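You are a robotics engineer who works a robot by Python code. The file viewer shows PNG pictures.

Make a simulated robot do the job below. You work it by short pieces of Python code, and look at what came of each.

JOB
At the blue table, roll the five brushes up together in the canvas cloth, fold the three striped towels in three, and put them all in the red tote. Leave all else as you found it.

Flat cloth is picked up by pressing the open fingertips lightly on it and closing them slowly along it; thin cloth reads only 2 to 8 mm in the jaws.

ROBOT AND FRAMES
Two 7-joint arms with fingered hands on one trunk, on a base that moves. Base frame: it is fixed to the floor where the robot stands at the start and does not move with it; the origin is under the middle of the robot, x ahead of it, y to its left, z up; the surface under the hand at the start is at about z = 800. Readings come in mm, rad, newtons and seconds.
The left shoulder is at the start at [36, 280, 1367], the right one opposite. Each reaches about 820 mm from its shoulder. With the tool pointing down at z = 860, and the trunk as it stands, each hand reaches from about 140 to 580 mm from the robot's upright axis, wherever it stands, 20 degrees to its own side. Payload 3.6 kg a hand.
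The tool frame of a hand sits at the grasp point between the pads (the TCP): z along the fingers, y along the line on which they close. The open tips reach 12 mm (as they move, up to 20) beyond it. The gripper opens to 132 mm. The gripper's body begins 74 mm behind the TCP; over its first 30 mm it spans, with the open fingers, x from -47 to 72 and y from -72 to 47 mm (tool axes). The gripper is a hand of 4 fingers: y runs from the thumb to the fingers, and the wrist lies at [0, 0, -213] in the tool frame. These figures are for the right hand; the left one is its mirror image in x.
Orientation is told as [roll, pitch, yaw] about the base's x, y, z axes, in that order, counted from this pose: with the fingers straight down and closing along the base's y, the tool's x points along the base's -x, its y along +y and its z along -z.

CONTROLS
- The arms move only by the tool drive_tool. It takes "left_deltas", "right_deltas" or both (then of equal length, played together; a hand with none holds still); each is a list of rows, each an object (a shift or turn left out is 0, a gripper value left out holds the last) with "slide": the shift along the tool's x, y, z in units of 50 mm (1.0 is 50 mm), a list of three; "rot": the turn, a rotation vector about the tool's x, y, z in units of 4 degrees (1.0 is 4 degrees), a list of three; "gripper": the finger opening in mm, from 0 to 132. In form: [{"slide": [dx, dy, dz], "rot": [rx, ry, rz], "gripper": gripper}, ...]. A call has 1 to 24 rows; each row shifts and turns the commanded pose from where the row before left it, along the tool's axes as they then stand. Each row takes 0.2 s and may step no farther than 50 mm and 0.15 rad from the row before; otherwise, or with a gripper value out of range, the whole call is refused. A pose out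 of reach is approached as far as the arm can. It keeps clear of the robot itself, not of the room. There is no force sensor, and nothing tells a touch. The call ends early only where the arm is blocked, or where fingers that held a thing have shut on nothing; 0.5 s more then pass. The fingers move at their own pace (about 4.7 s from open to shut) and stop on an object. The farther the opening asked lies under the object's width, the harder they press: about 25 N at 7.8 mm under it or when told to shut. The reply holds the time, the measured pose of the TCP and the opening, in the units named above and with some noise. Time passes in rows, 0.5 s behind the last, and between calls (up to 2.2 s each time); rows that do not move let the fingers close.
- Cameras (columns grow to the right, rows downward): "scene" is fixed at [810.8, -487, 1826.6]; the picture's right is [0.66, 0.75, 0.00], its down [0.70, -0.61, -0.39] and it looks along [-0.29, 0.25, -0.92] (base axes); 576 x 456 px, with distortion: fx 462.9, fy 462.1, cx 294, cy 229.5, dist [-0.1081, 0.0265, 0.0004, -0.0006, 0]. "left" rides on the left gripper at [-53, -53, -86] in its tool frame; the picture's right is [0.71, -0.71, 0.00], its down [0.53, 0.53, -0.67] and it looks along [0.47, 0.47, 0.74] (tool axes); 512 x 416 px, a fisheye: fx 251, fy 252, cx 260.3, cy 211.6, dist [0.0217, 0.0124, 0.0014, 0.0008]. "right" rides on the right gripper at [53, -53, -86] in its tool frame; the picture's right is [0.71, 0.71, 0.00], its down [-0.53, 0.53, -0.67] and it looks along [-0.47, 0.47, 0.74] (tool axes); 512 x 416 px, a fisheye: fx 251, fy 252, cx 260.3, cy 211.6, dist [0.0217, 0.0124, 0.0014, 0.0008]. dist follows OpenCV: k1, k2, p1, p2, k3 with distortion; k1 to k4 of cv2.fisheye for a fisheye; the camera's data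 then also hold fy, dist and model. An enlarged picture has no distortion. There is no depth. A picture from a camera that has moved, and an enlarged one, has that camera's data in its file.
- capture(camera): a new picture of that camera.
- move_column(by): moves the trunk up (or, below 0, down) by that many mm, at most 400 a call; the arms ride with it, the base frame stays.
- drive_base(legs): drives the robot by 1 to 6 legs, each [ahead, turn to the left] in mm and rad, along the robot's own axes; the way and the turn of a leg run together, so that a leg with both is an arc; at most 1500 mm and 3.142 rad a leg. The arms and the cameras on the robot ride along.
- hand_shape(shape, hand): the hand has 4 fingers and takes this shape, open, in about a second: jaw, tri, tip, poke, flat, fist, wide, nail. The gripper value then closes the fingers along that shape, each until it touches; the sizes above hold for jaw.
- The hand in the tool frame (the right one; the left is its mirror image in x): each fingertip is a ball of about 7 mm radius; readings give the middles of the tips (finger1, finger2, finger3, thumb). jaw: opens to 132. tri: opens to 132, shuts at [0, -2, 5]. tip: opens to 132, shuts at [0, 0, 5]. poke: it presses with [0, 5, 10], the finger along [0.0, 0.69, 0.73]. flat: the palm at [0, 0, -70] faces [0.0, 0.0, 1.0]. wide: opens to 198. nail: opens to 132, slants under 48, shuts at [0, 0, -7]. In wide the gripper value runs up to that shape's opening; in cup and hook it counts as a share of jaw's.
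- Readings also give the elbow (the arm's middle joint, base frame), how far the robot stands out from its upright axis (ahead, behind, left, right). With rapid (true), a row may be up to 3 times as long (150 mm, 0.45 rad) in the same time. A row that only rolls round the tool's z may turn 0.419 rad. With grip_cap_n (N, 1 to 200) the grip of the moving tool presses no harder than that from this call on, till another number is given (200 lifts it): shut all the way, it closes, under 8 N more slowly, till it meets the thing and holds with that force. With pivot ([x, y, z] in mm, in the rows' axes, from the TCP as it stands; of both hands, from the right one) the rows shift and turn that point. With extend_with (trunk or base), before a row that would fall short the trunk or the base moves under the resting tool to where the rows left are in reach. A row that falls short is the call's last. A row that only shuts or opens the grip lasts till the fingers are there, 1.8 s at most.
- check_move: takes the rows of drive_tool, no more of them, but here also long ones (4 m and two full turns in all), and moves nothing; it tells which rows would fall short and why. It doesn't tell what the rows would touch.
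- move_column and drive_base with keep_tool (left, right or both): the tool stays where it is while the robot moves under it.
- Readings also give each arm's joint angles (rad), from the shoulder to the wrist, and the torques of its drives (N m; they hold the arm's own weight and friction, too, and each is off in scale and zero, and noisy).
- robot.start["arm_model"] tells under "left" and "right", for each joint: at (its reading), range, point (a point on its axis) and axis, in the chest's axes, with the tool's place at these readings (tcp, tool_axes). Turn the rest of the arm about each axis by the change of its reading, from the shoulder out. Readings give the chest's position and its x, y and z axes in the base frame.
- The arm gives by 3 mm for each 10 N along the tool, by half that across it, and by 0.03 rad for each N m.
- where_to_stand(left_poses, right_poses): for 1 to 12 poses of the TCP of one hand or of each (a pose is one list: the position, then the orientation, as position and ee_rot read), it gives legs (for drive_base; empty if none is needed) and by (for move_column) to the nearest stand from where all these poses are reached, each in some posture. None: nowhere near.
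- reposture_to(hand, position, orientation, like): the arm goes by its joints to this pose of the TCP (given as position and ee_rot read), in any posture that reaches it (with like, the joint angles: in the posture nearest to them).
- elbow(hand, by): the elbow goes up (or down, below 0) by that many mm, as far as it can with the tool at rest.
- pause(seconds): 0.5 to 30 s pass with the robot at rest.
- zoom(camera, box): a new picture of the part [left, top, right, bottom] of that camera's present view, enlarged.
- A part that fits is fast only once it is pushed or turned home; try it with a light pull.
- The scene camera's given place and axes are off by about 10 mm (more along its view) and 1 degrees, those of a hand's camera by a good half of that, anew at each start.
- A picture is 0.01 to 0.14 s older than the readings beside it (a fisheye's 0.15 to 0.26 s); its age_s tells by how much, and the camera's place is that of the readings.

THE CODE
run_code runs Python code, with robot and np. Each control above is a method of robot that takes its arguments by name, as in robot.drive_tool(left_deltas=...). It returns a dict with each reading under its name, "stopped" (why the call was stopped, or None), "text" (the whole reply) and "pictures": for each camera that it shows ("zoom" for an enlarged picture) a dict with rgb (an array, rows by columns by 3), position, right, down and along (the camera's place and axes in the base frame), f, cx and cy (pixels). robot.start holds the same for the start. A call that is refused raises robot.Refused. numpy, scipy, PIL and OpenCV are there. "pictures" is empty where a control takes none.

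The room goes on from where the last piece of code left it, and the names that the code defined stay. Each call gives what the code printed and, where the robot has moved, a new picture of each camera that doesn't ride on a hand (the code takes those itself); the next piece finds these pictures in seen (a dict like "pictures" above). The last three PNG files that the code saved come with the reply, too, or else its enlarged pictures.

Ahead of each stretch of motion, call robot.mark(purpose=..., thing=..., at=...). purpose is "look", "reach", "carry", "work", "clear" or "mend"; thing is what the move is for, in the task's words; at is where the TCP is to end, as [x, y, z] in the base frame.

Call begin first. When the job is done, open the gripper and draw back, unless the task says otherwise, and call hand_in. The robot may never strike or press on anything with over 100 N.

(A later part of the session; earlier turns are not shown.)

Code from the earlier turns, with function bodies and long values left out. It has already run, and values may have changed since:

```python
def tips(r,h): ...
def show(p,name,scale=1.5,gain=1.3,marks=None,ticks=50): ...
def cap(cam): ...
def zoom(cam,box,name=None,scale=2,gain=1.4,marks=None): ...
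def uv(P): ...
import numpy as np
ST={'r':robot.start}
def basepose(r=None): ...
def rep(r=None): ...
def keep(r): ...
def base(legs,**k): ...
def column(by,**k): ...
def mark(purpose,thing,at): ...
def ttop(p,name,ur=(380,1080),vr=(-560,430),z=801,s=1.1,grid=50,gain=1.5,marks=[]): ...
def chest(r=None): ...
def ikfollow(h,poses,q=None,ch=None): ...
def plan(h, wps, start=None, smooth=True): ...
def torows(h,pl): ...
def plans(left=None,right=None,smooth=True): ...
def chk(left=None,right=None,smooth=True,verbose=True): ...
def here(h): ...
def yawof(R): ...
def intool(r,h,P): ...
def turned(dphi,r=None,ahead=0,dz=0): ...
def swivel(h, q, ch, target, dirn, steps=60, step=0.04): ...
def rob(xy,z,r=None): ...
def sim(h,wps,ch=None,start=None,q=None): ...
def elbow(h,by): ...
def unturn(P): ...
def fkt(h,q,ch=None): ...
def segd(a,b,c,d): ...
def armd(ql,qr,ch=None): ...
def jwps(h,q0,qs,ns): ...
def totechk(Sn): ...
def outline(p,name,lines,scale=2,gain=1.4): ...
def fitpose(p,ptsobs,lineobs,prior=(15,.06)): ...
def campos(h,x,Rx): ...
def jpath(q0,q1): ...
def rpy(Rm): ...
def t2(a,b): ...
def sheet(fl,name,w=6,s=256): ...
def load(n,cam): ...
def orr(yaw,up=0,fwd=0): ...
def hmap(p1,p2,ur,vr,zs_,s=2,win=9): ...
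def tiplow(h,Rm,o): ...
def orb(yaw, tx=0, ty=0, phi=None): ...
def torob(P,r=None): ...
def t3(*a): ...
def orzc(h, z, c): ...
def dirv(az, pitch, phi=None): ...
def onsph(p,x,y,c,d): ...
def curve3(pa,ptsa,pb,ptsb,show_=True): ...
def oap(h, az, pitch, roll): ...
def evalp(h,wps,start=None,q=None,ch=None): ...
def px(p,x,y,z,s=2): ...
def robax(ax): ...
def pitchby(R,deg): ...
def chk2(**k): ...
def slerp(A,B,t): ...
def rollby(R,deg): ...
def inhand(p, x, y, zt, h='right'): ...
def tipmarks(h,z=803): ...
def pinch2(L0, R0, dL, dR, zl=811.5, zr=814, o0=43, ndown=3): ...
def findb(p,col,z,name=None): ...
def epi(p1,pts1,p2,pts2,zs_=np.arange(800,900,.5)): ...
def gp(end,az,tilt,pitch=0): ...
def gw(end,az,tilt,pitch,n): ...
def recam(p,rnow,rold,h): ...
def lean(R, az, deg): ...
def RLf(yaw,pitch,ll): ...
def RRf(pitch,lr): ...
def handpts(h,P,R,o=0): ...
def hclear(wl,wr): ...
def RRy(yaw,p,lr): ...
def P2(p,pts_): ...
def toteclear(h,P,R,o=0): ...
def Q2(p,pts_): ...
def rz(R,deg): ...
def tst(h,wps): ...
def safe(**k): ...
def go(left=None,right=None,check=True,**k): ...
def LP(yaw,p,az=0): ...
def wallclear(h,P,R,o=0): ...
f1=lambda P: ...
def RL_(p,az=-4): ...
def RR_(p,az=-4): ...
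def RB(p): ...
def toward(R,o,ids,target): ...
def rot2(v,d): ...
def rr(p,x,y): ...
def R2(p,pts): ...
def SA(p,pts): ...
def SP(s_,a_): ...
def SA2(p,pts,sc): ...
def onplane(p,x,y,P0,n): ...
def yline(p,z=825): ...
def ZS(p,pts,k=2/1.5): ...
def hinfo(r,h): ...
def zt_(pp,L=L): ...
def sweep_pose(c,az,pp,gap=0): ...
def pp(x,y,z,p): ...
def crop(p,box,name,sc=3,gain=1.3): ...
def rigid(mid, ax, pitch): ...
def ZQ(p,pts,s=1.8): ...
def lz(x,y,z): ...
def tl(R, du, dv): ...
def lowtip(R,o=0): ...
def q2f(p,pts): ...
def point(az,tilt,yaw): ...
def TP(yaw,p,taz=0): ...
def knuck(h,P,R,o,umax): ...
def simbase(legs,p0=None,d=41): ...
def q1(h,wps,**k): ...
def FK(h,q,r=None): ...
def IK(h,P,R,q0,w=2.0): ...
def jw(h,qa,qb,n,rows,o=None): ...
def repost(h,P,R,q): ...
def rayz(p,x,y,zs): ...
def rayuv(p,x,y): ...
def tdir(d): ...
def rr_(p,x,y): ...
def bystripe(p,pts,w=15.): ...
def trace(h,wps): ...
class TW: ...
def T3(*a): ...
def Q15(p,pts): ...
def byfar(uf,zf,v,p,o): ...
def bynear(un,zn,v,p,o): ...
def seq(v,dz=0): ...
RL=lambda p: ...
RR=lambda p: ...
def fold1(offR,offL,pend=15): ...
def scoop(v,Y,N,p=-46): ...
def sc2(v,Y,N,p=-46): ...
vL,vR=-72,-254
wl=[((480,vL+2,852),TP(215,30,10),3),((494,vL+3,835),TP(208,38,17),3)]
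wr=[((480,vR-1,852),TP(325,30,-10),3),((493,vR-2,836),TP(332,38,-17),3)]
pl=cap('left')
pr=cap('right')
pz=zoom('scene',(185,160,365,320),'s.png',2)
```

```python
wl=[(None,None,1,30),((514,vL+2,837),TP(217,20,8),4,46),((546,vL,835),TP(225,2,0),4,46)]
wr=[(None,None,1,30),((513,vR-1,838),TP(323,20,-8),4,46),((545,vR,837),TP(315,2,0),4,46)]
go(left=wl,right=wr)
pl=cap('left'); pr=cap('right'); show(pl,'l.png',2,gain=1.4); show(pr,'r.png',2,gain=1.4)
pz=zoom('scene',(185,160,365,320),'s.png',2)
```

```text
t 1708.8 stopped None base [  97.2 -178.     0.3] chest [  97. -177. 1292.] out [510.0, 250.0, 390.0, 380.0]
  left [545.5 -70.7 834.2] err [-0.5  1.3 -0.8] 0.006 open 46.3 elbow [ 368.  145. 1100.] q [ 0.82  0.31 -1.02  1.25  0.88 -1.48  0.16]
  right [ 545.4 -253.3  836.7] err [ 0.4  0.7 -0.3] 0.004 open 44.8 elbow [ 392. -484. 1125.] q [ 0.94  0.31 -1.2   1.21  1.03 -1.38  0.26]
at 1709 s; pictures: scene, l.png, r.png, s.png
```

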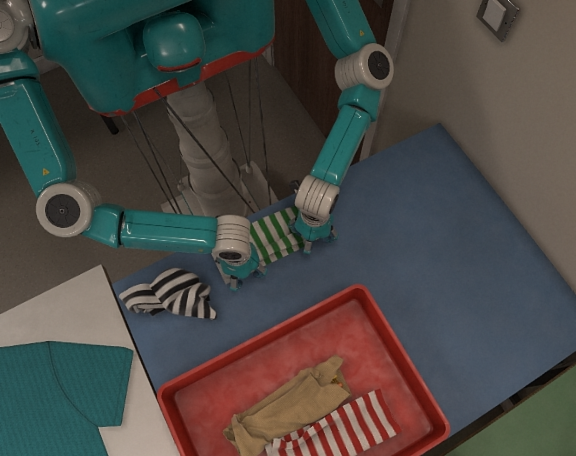

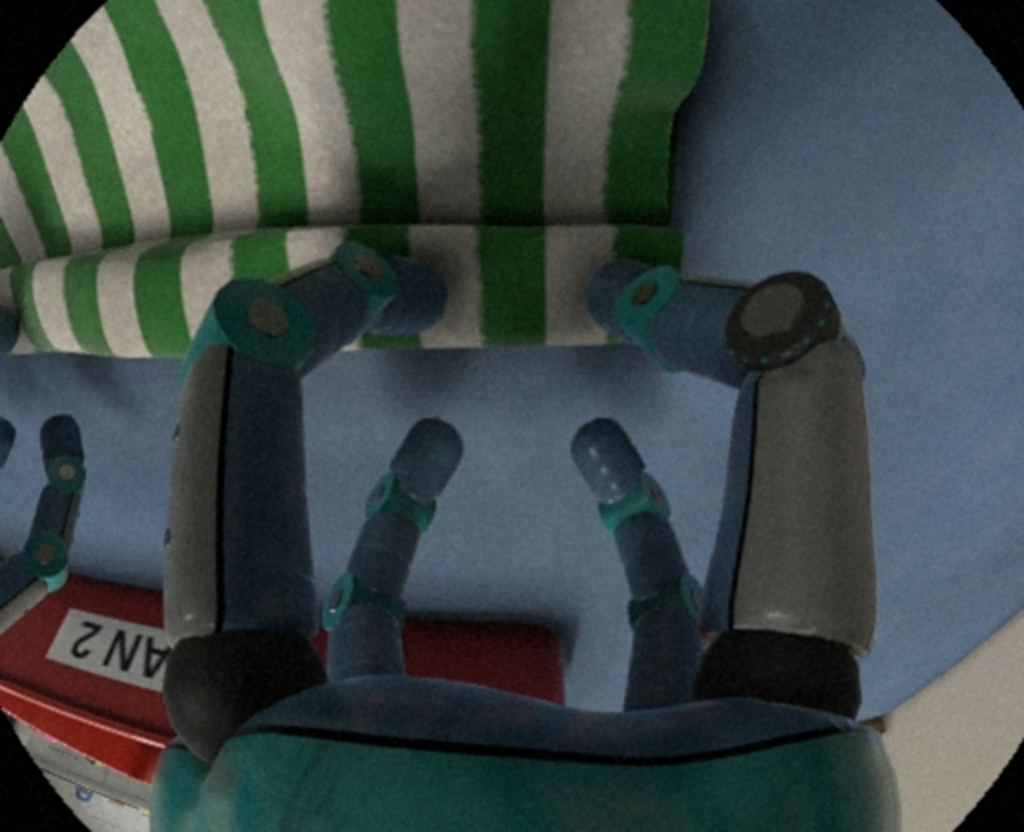

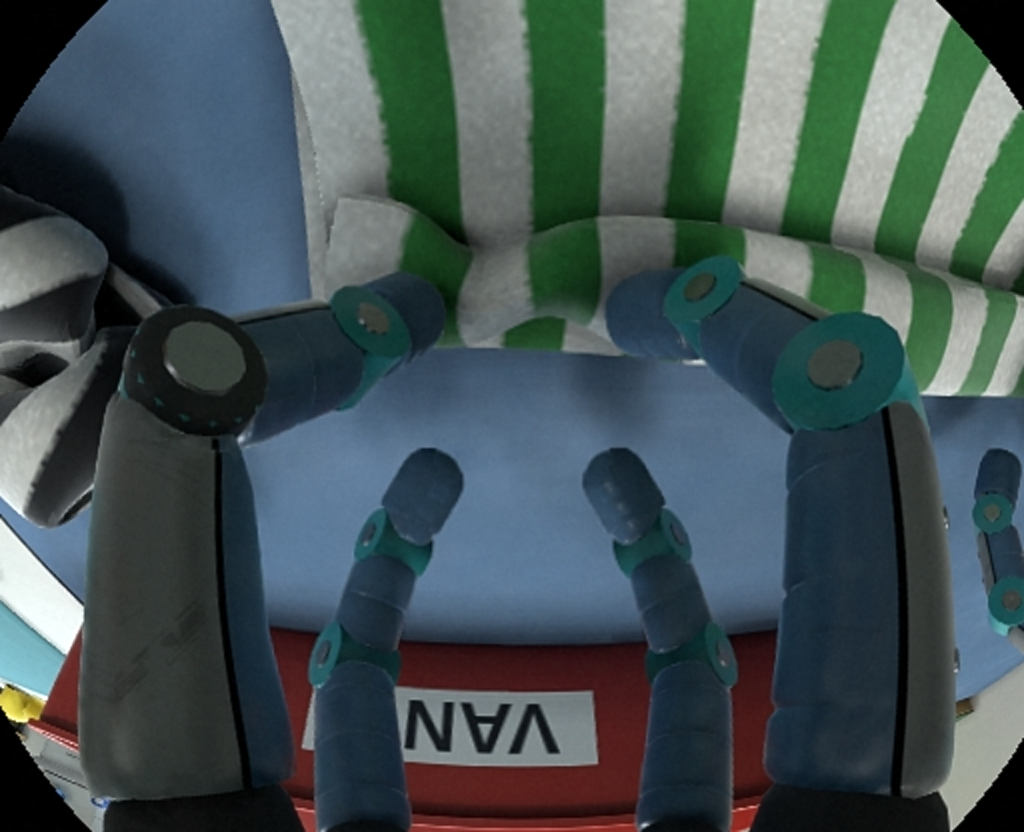

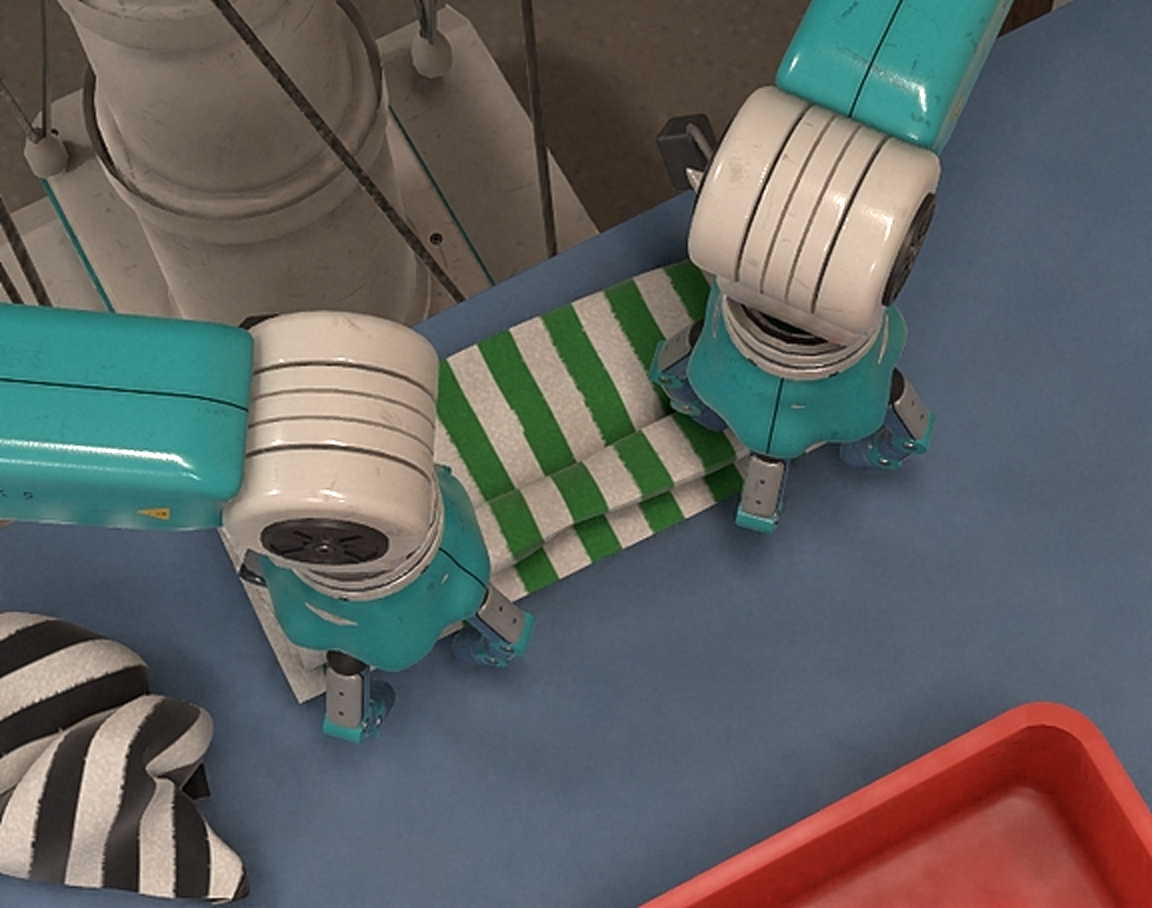

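```python
for z in (806,815,822,830):
    print(z,'scene top sil',Q2(pz,[(600,450,z)]),'scene far',Q2(pz,[(620,510,z)]),'L near',Q2(pl,[(320,228,z),(510,226,z)]),'R near',Q2(pr,[(640,217,z),(360,198,z),(500,247,z)]),'R far',Q2(pr,[(560,318,z)]))
print('hinge',Q2(pz,[(450,360,812),(660,272,812)]),'far edge',Q2(pz,[(301,702,804),(622,548,804)]),Q2(pl,[(510,347,804)]),Q2(pr,[(480,349,804)]))
a=zoom('right',(130,70,290,200),'r.png',2,gain=1.4); b=zoom('left',(250,20,390,190),'l.png',2,gain=1.6); c=zoom('scene',(245,215,305,265),'s.png',2)
```

```text
806 scene top sil [(508, -141)] scene far [(536, -146)] L near [(515, -118), (517, -71)] R near [(514, -229), (509, -288), (521, -259)] R far [(539, -245)]
815 scene top sil [(511, -142)] scene far [(539, -148)] L near [(512, -114), (514, -71)] R near [(511, -231), (507, -285), (518, -258)] R far [(534, -246)]
822 scene top sil [(514, -143)] scene far [(542, -149)] L near [(510, -111), (512, -71)] R near [(509, -233), (505, -283), (516, -258)] R far [(530, -247)]
830 scene top sil [(517, -145)] scene far [(544, -150)] L near [(508, -108), (510, -71)] R near [(507, -235), (503, -280), (513, -258)] R far [(526, -247)]
hinge [(442, -179), (449, -79)] far edge [(547, -301), (551, -153)] [(552, -72)] [(549, -264)]
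at 1709 s; pictures: r.png, l.png, s.png
```

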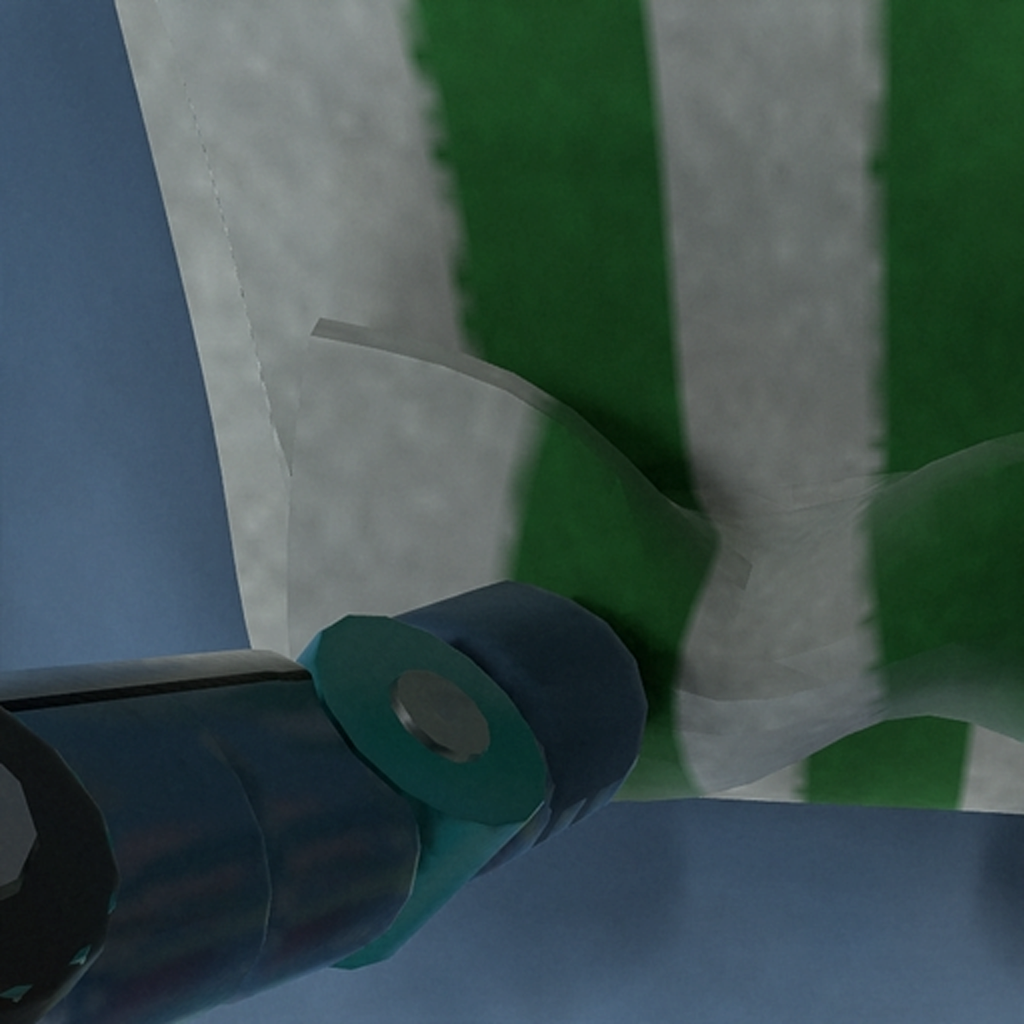

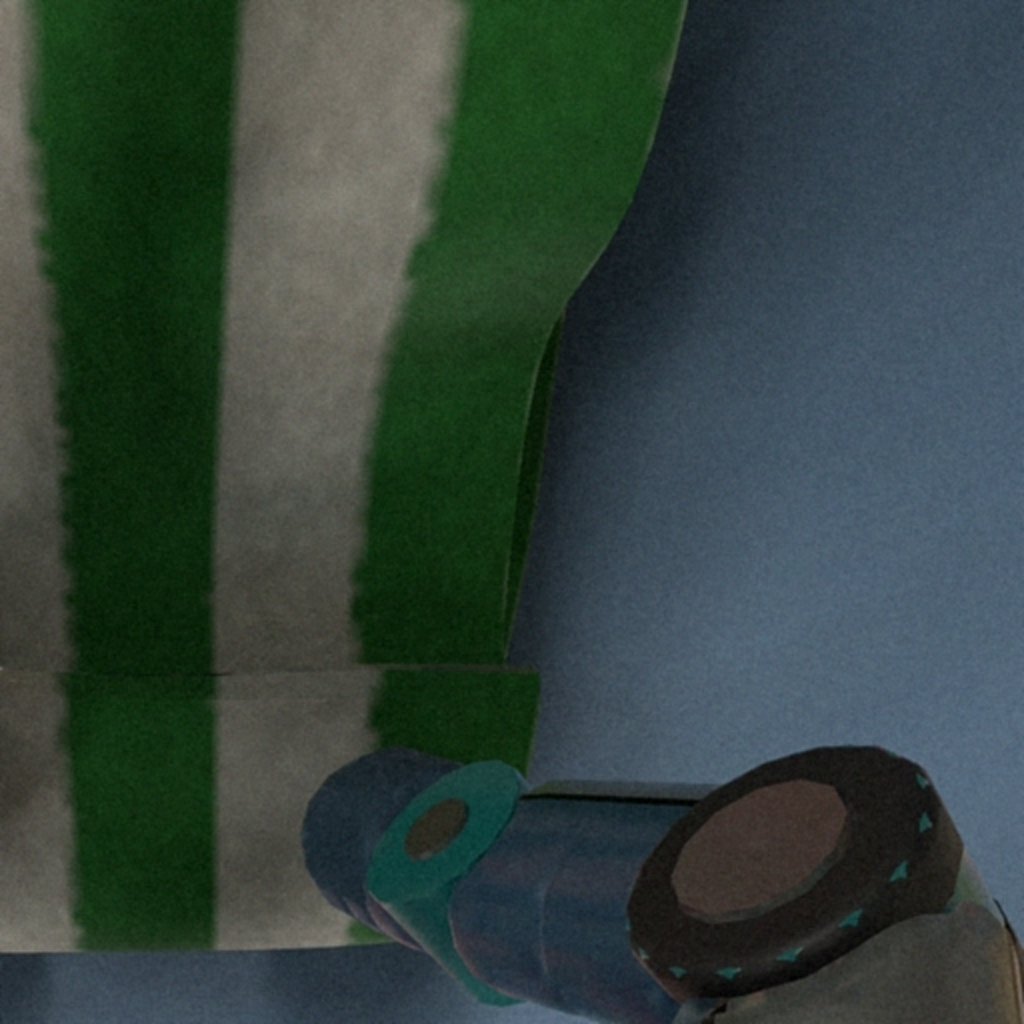

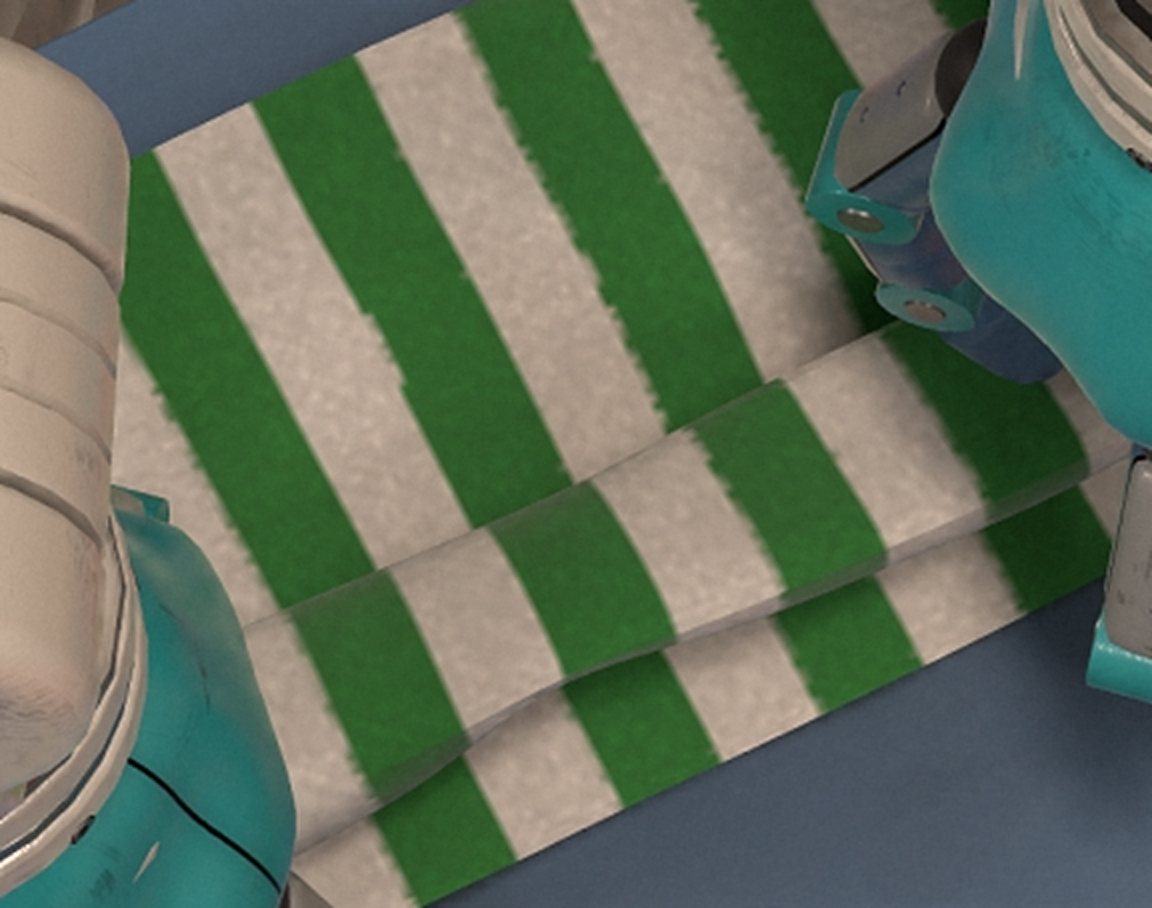

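```python
def nearpath(v,Y,N,dz=0,o=46): return [(bynear(u_,z_+dz,v,p,o),TP(Y,p,0),n,o) for (u_,z_,p,n) in N]
N1=[(500,829,-18,4),(492,813,-30,3),(504,811,-30,2),(513,819,-30,2),(528,827,-30,2),(546,824,-28,2)]
wl=nearpath(-92,225,N1); wr=nearpath(-240,315,N1,3)
print(hclear([(a[0],a[1]) for a in wl],[(a[0],a[1]) for a in wr]))
mark('mend','green striped towel',wl[-1][0])
go(left=wl,right=wr)
pl=cap('left'); pr=cap('right'); show(pl,'l.png',2,gain=1.4); show(pr,'r.png',2,gain=1.4)
pz=zoom('scene',(185,160,365,320),'s.png',2)
```

```text
[38, 38, 38, 38, 38, 38]
t 1712.3 stopped None base [  97.2 -178.     0.1] chest [  97. -177. 1292.] out [500.0, 250.0, 410.0, 390.0]
  left [562.  -90.9 838.4] err [-0.4  1.1  0. ] 0.008 open 46.3 elbow [ 342.  167. 1079.] q [ 0.72  0.37 -1.2   1.54  0.32 -1.31  0.52]
  right [ 562.4 -239.2  841.2] err [-0.   0.8 -0.2] 0.006 open 44.8 elbow [ 378. -506. 1110.] q [ 0.87  0.36 -1.37  1.51  0.44 -1.27  0.69]
at 1712 s; pictures: scene, l.png, r.png, s.png
```

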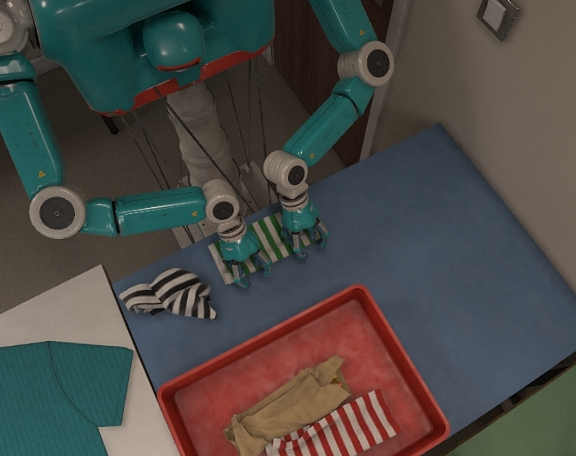

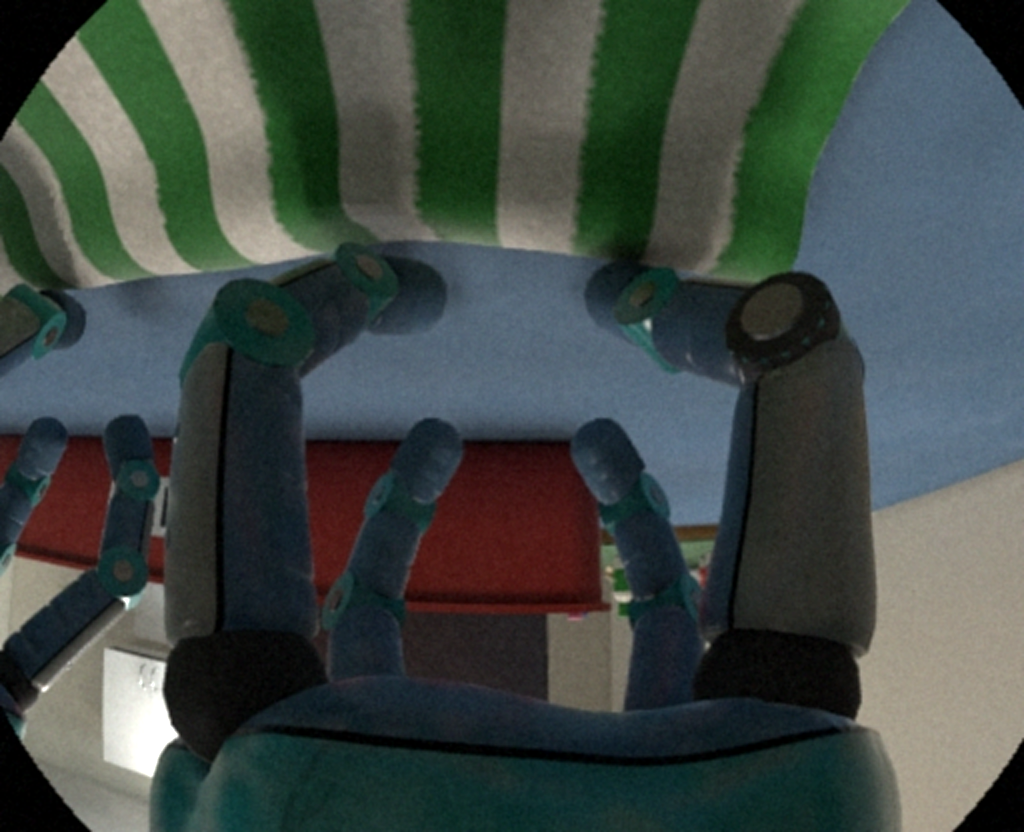

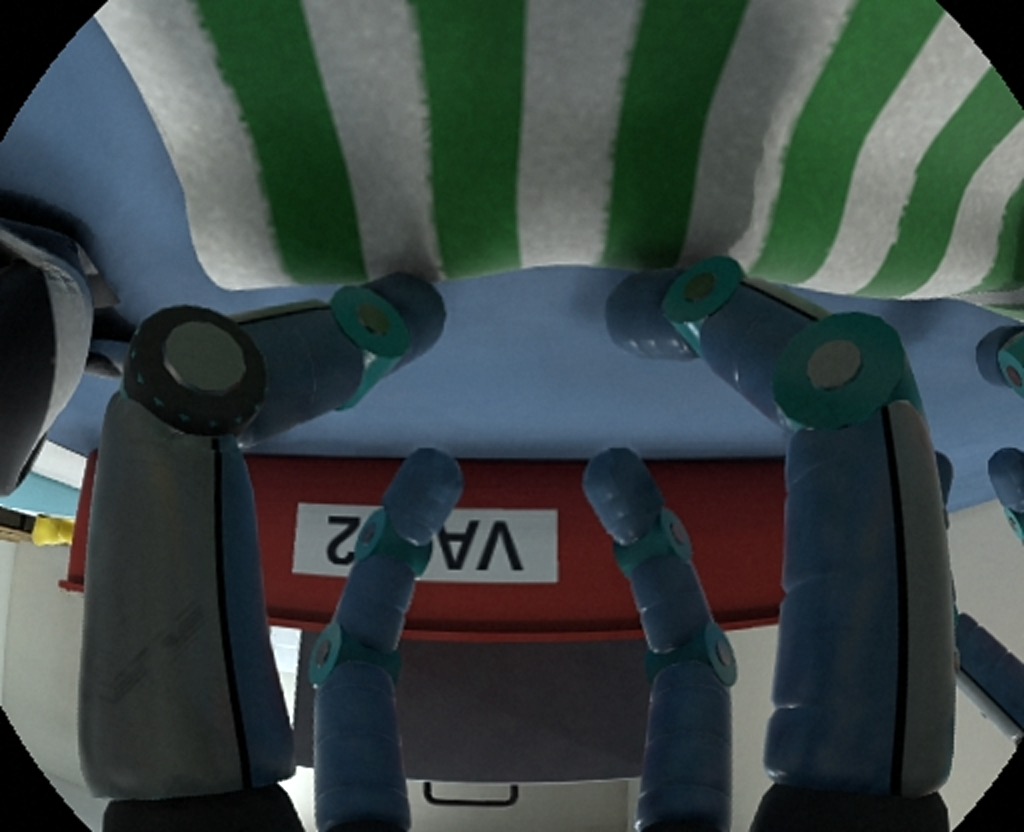

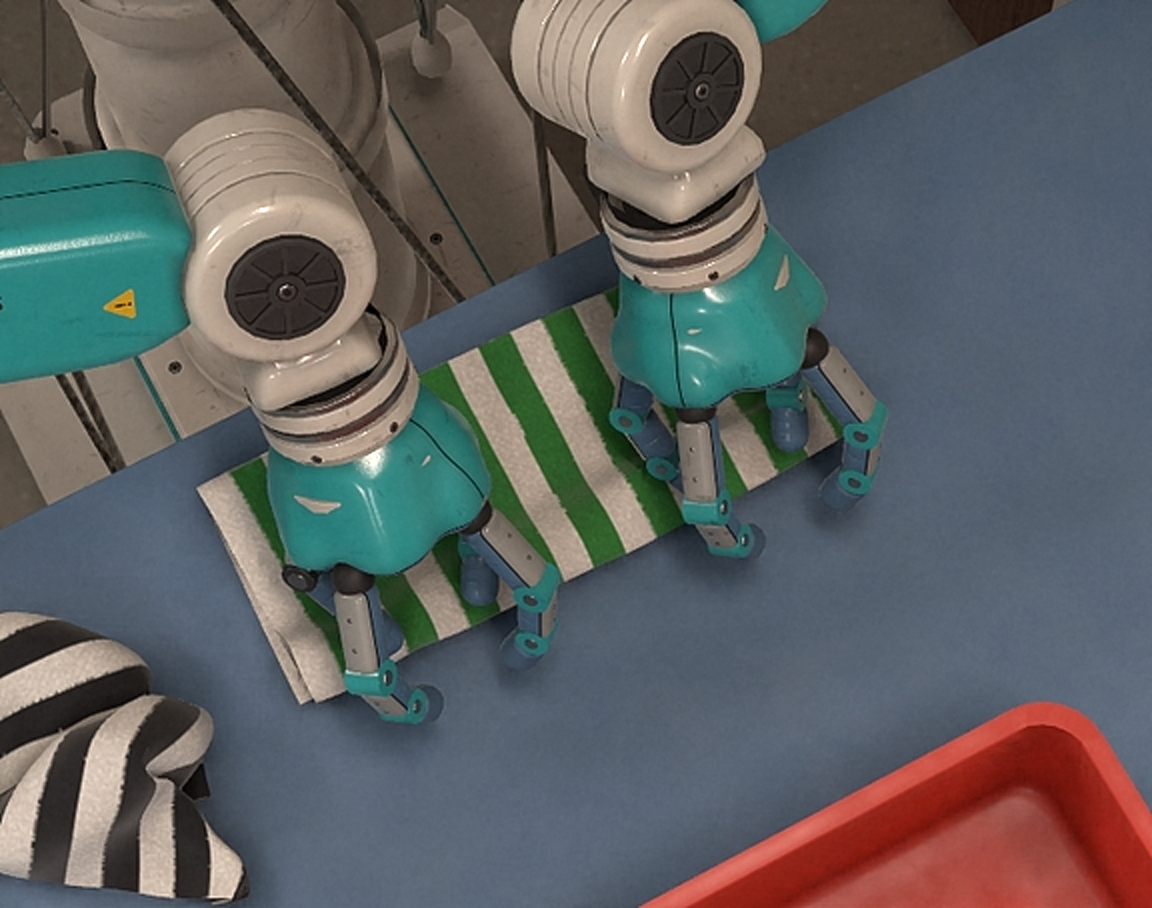

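```python
vL,vR=-76,-254
wl=[(bynear(500,826,-84,-28,46),TP(225,-28,0),4),((516,vL,822),TP(225,0,0),5),((516,vL,814),None,2)]
wr=[(bynear(499,829,-247,-28,46),TP(315,-28,0),4),((514,vR,825),TP(315,0,0),5),((514,vR,817.5),None,2)]
mark('work','green striped towel',(460,vL,814))
go(left=wl,right=wr)
go(left=[((459,vL,814),None,7)],right=[((462,vR,817.5),None,7)])
pl=cap('left'); pr=cap('right'); show(pl,'l.png',2,gain=1.4); show(pr,'r.png',2,gain=1.4)
pz=zoom('scene',(185,160,365,320),'s.png',2)
```

```text
t 1715.0 stopped None base [  97.2 -178.     0.1] chest [  97. -177. 1292.] out [470.0, 250.0, 400.0, 390.0]
  left [516.  -74.8 815.5] err [0.  1.2 1.5] 0.007 open 46.6 elbow [ 353.  158. 1087.] q [ 0.76  0.34 -1.09  1.36  0.83 -1.44  0.26]
  right [ 513.8 -253.8  819.3] err [-0.2  0.2  1.8] 0.008 open 45.2 elbow [ 381. -500. 1113.] q [ 0.88  0.35 -1.26  1.34  0.96 -1.35  0.38]
t 1717.0 stopped None base [  97.2 -178.     0.1] chest [  97. -177. 1292.] out [410.0, 250.0, 420.0, 400.0]
  left [459.3 -75.4 816. ] err [0.3 0.6 2. ] 0.009 open 47.3 elbow [ 330.  181. 1071.] q [ 0.67  0.4  -1.13  1.6   0.76 -1.5   0.39]
  right [ 461.7 -253.2  818. ] err [-0.3  0.8  0.5] 0.005 open 39.8 elbow [ 368. -519. 1102.] q [ 0.83  0.4  -1.32  1.55  0.9  -1.39  0.54]
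at 1717 s; pictures: scene, l.png, r.png, s.png
```

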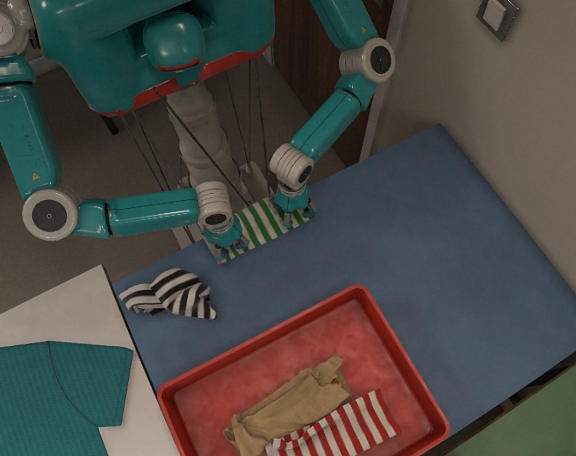

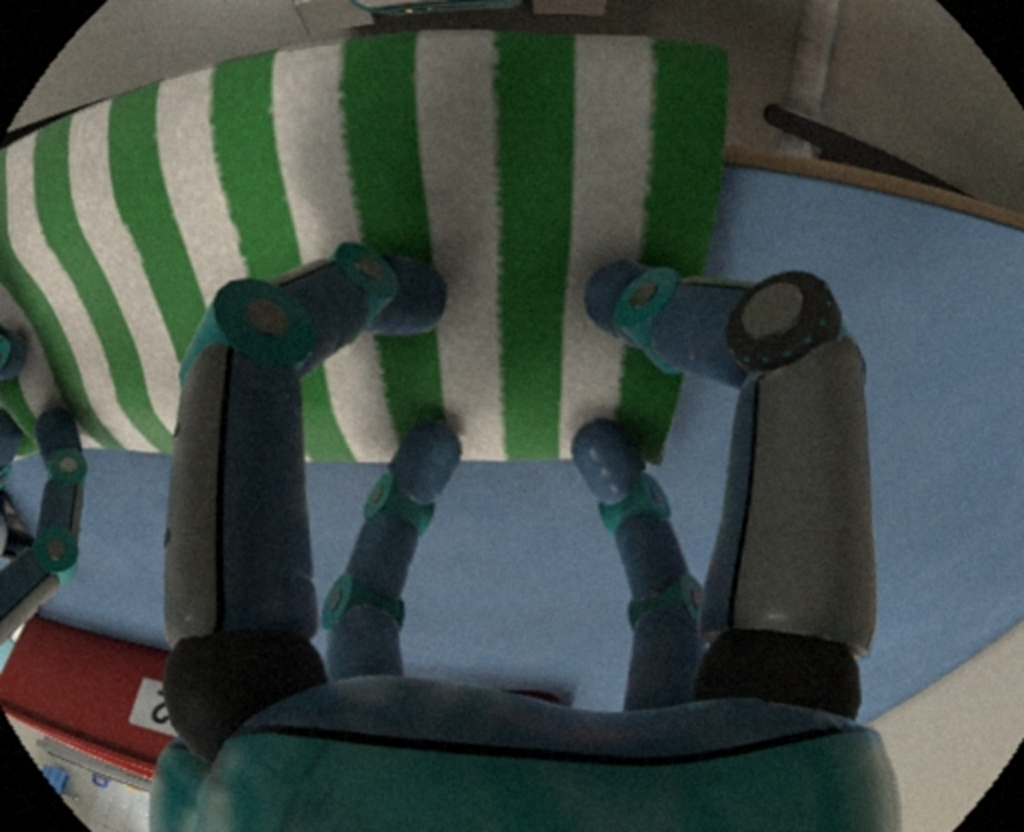

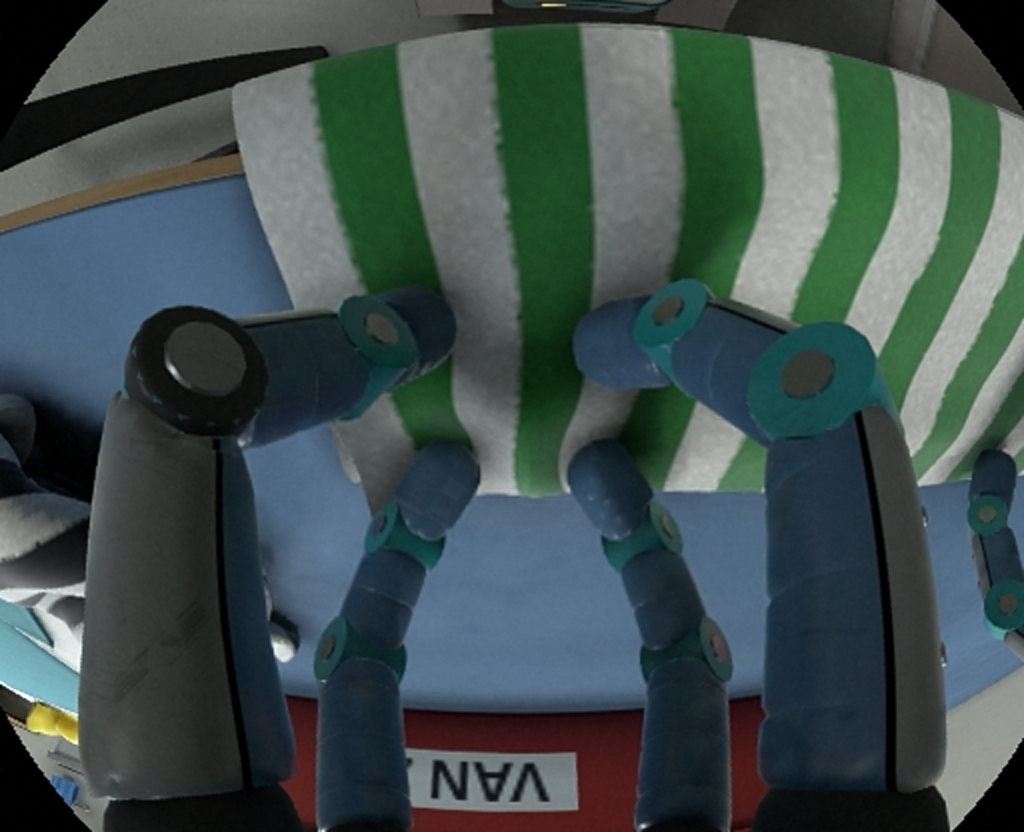

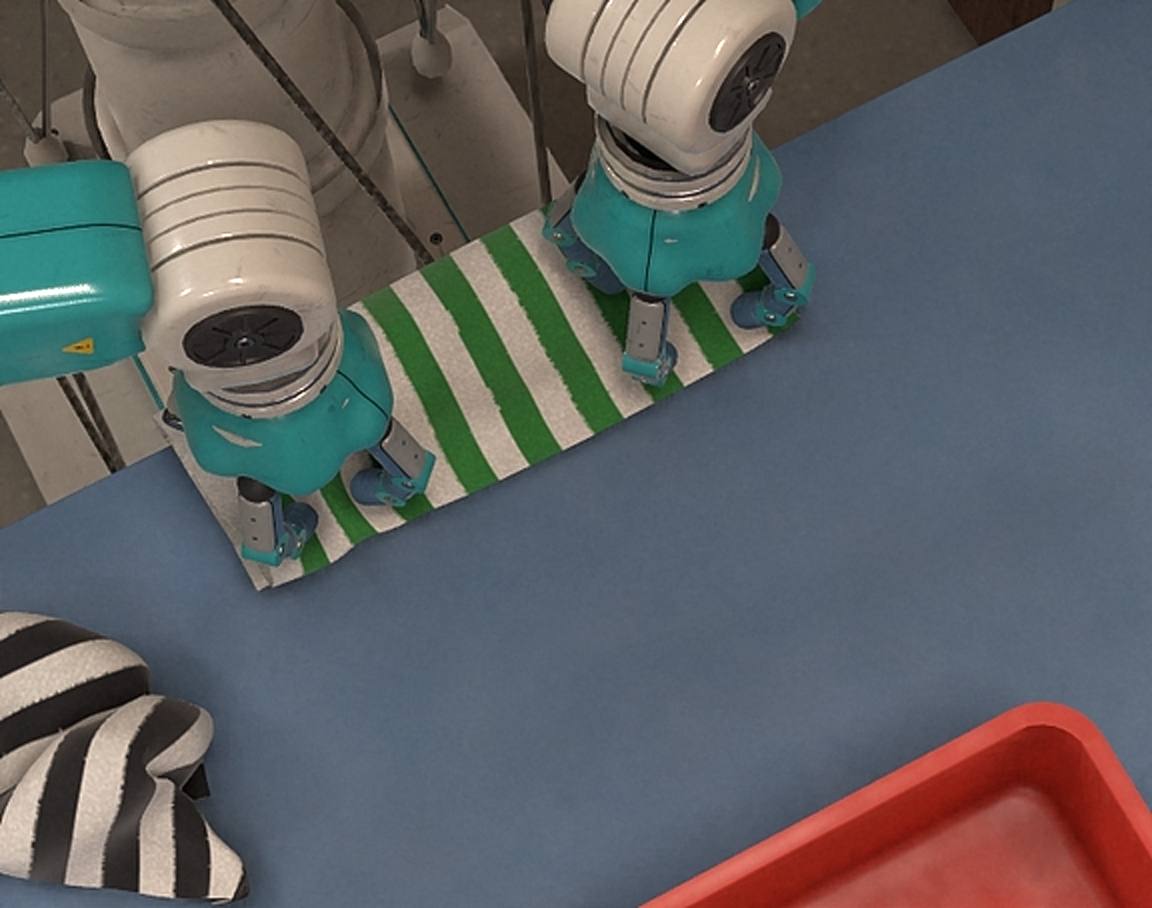

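```python
vL,vR=-78,-254
wl=[((450,vL,838),TP(225,-8,0),3,70),(byfar(416,838,vL,-40,84),TP(225,-40,0),6,84)]
wr=[((452,vR,841),TP(315,-8,0),3,70),(byfar(416,840,vR,-40,84),TP(315,-40,0),6,84)]
mark('reach','green striped towel',(400,vL,818))
go(left=wl,right=wr)
pl=cap('left'); pr=cap('right')
pz=zoom('scene',(185,160,365,320),'s.png',2); show(pl,'l.png',2,gain=1.6); show(pr,'r.png',2,gain=1.6)
print([np.round(uv(t)) for t in tips(ST['r'],'left')],[np.round(uv(t)) for t in tips(ST['r'],'right')])
```

```text
t 1719.3 stopped None base [  97.2 -178.     0.1] chest [  97. -177. 1292.] out [330.0, 250.0, 440.0, 420.0]
  left [384.8 -76.  819.2] err [-1.5  2.  -0.4] 0.005 open 83.0 elbow [ 254.  209. 1030.] q [ 0.44  0.46 -1.54  1.97 -0.27 -1.56  0.88]
  right [ 385.6 -254.   821.5] err [-0.7 -0.  -0.1] 0.005 open 83.2 elbow [ 314. -529. 1053.] q [ 0.64  0.38 -1.72  1.93 -0.12 -1.64  1.1 ]
[array([ 362., -110.,  793.]), array([ 414., -110.,  837.]), array([414., -42., 838.]), array([361., -42., 794.])] [array([ 362., -220.,  795.]), array([ 415., -219.,  840.]), array([ 415., -288.,  840.]), array([ 363., -288.,  796.])]
at 1719 s; pictures: scene, s.png, l.png, r.png
```

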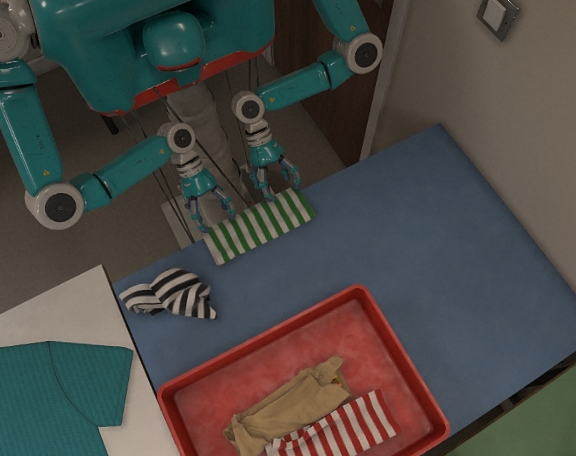

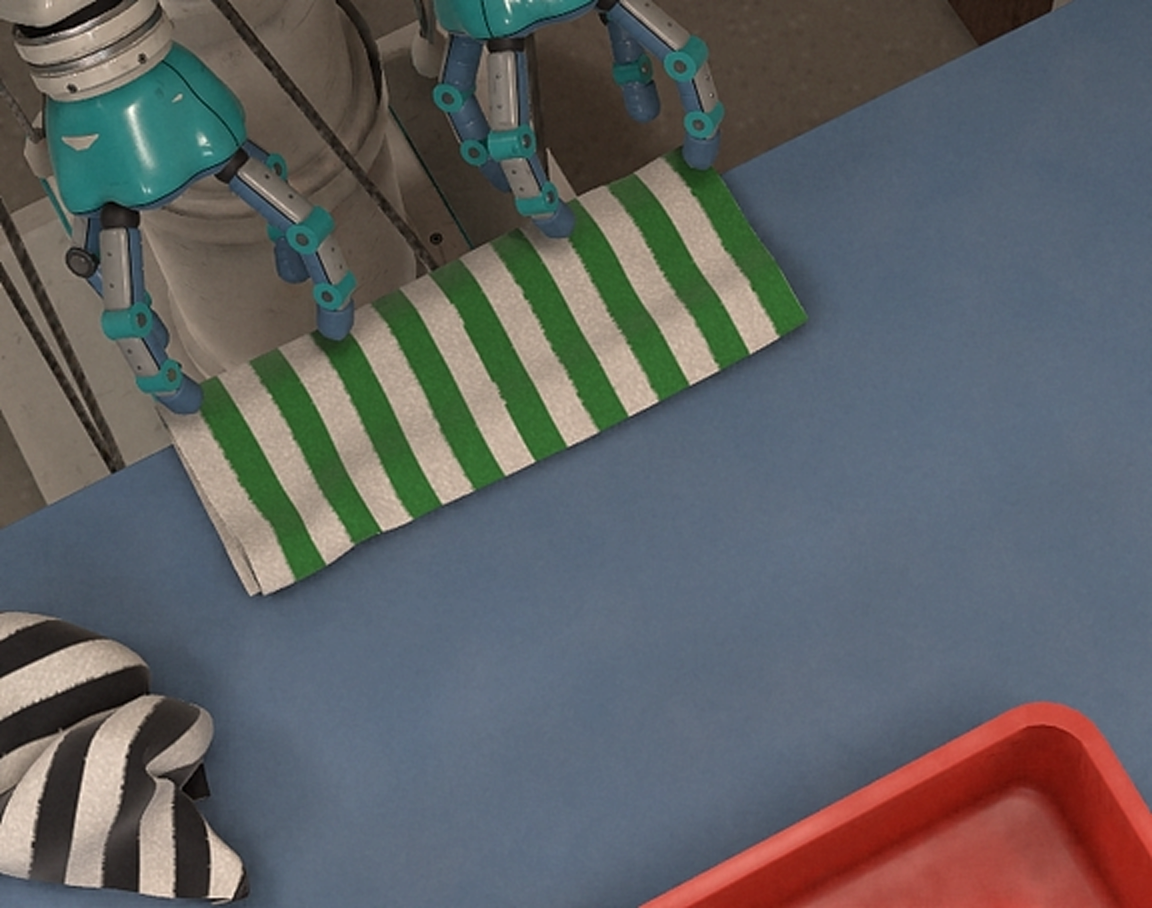

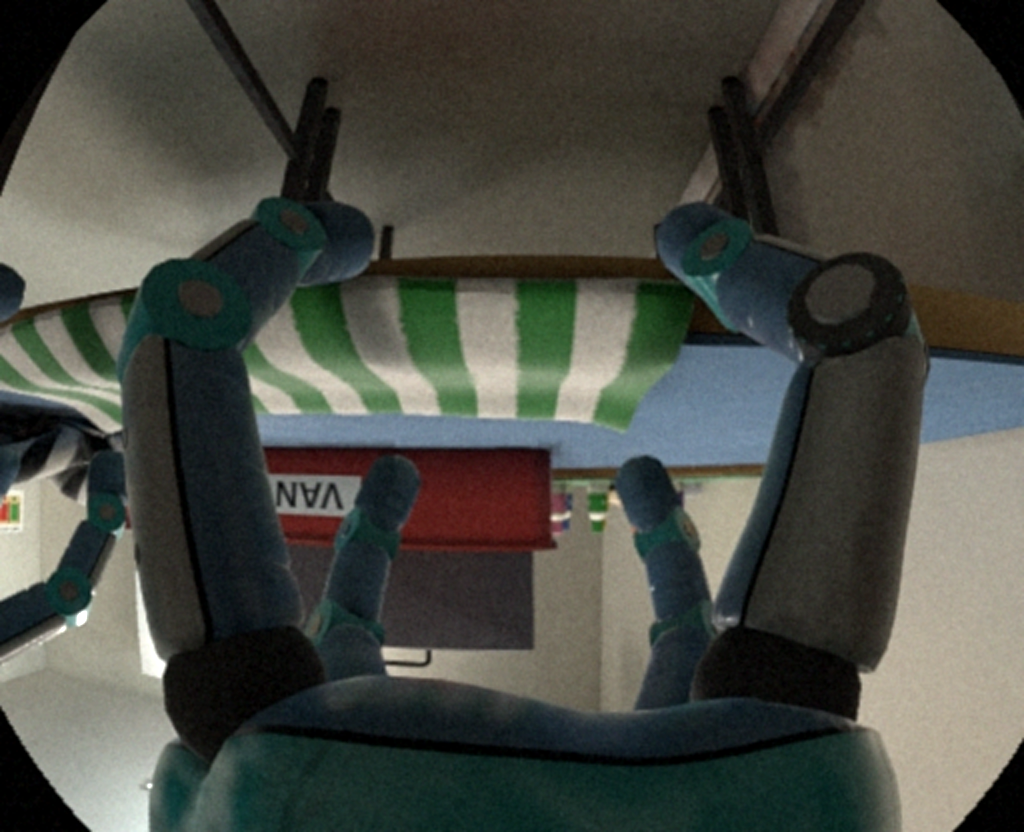

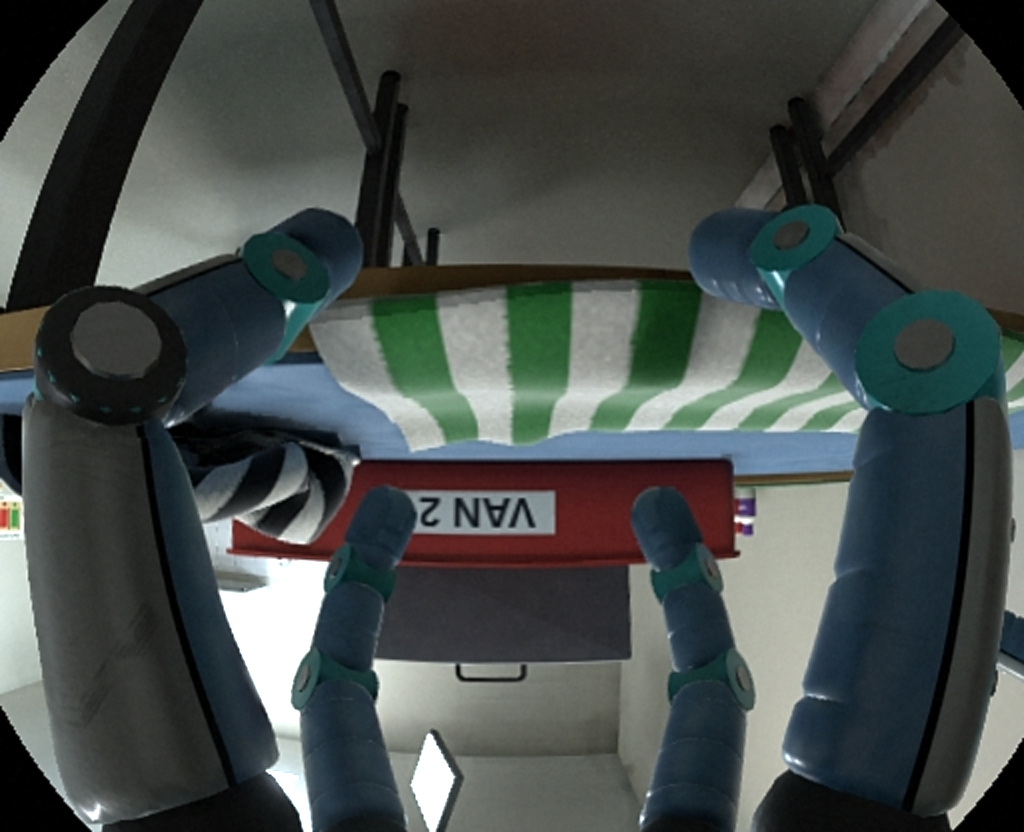

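```python
for p_,x,y in ((pl,500,279),(pr,540,284)):
    o,d=rr_(p_,x,y); print([np.round(o+d*D).tolist() for D in (115,125,135)])
bystripe(pl,[(398,284),(456,283),(516,284),(577,284),(637,286)],14.8);bystripe(pr,[(371,305),(436,298),(506,292),(572,288),(638,288)],14.8)
wl=sc2(vL,225,[(366,771,88,2),(404,769,88,3),(405,779,72,3),(403,792,48,4),(400,804,24,4),(396,812,4,4)])+[(None,None,1,0)]
wr=sc2(vR,315,[(366,773,88,2),(405,771,88,3),(406,781,72,3),(404,793,48,4),(401,805,24,4),(397,813,4,4)])+[(None,None,1,0)]
go(left=wl,right=wr,grip_cap_n=14)
pl=cap('left'); pr=cap('right'); show(pl,'l.png',2,gain=1.6); show(pr,'r.png',2,gain=1.6)
pz=zoom('scene',(185,160,365,320),'s.png',2)
print([np.round(uv(t)) for t in tips(ST['r'],'left')],[np.round(uv(t)) for t in tips(ST['r'],'right')])
```

```text
[[383.0, -79.0, 793.0], [392.0, -79.0, 788.0], [401.0, -80.0, 784.0]]
[[397.0, -250.0, 788.0], [406.0, -250.0, 784.0], [415.0, -249.0, 780.0]]
dist [130. 126. 124. 126.]
dist [116. 107. 114. 114.]
t 1724.1 stopped None base [  97.2 -178.     0.1] chest [  97. -177. 1292.] out [320.0, 250.0, 440.0, 410.0]
  left [395.5 -76.4 819. ] err [-1.3  1.6 -1. ] 0.006 open 14.8 elbow [ 253.  206. 1028.] q [ 0.43  0.45 -1.57  1.92 -0.39 -1.55  0.92]
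  right [ 397.2 -253.6  820.9] err [-0.6  0.4 -0.1] 0.005 open 16.6 elbow [ 312. -524. 1050.] q [ 0.64  0.36 -1.75  1.88 -0.23 -1.64  1.13]
[array([392., -84., 811.]), array([402., -83., 821.]), array([402., -70., 822.]), array([393., -69., 810.])] [array([ 395., -247.,  813.]), array([ 404., -246.,  824.]), array([ 403., -260.,  824.]), array([ 394., -261.,  813.])]
at 1724 s; pictures: scene, l.png, r.png, s.png
```

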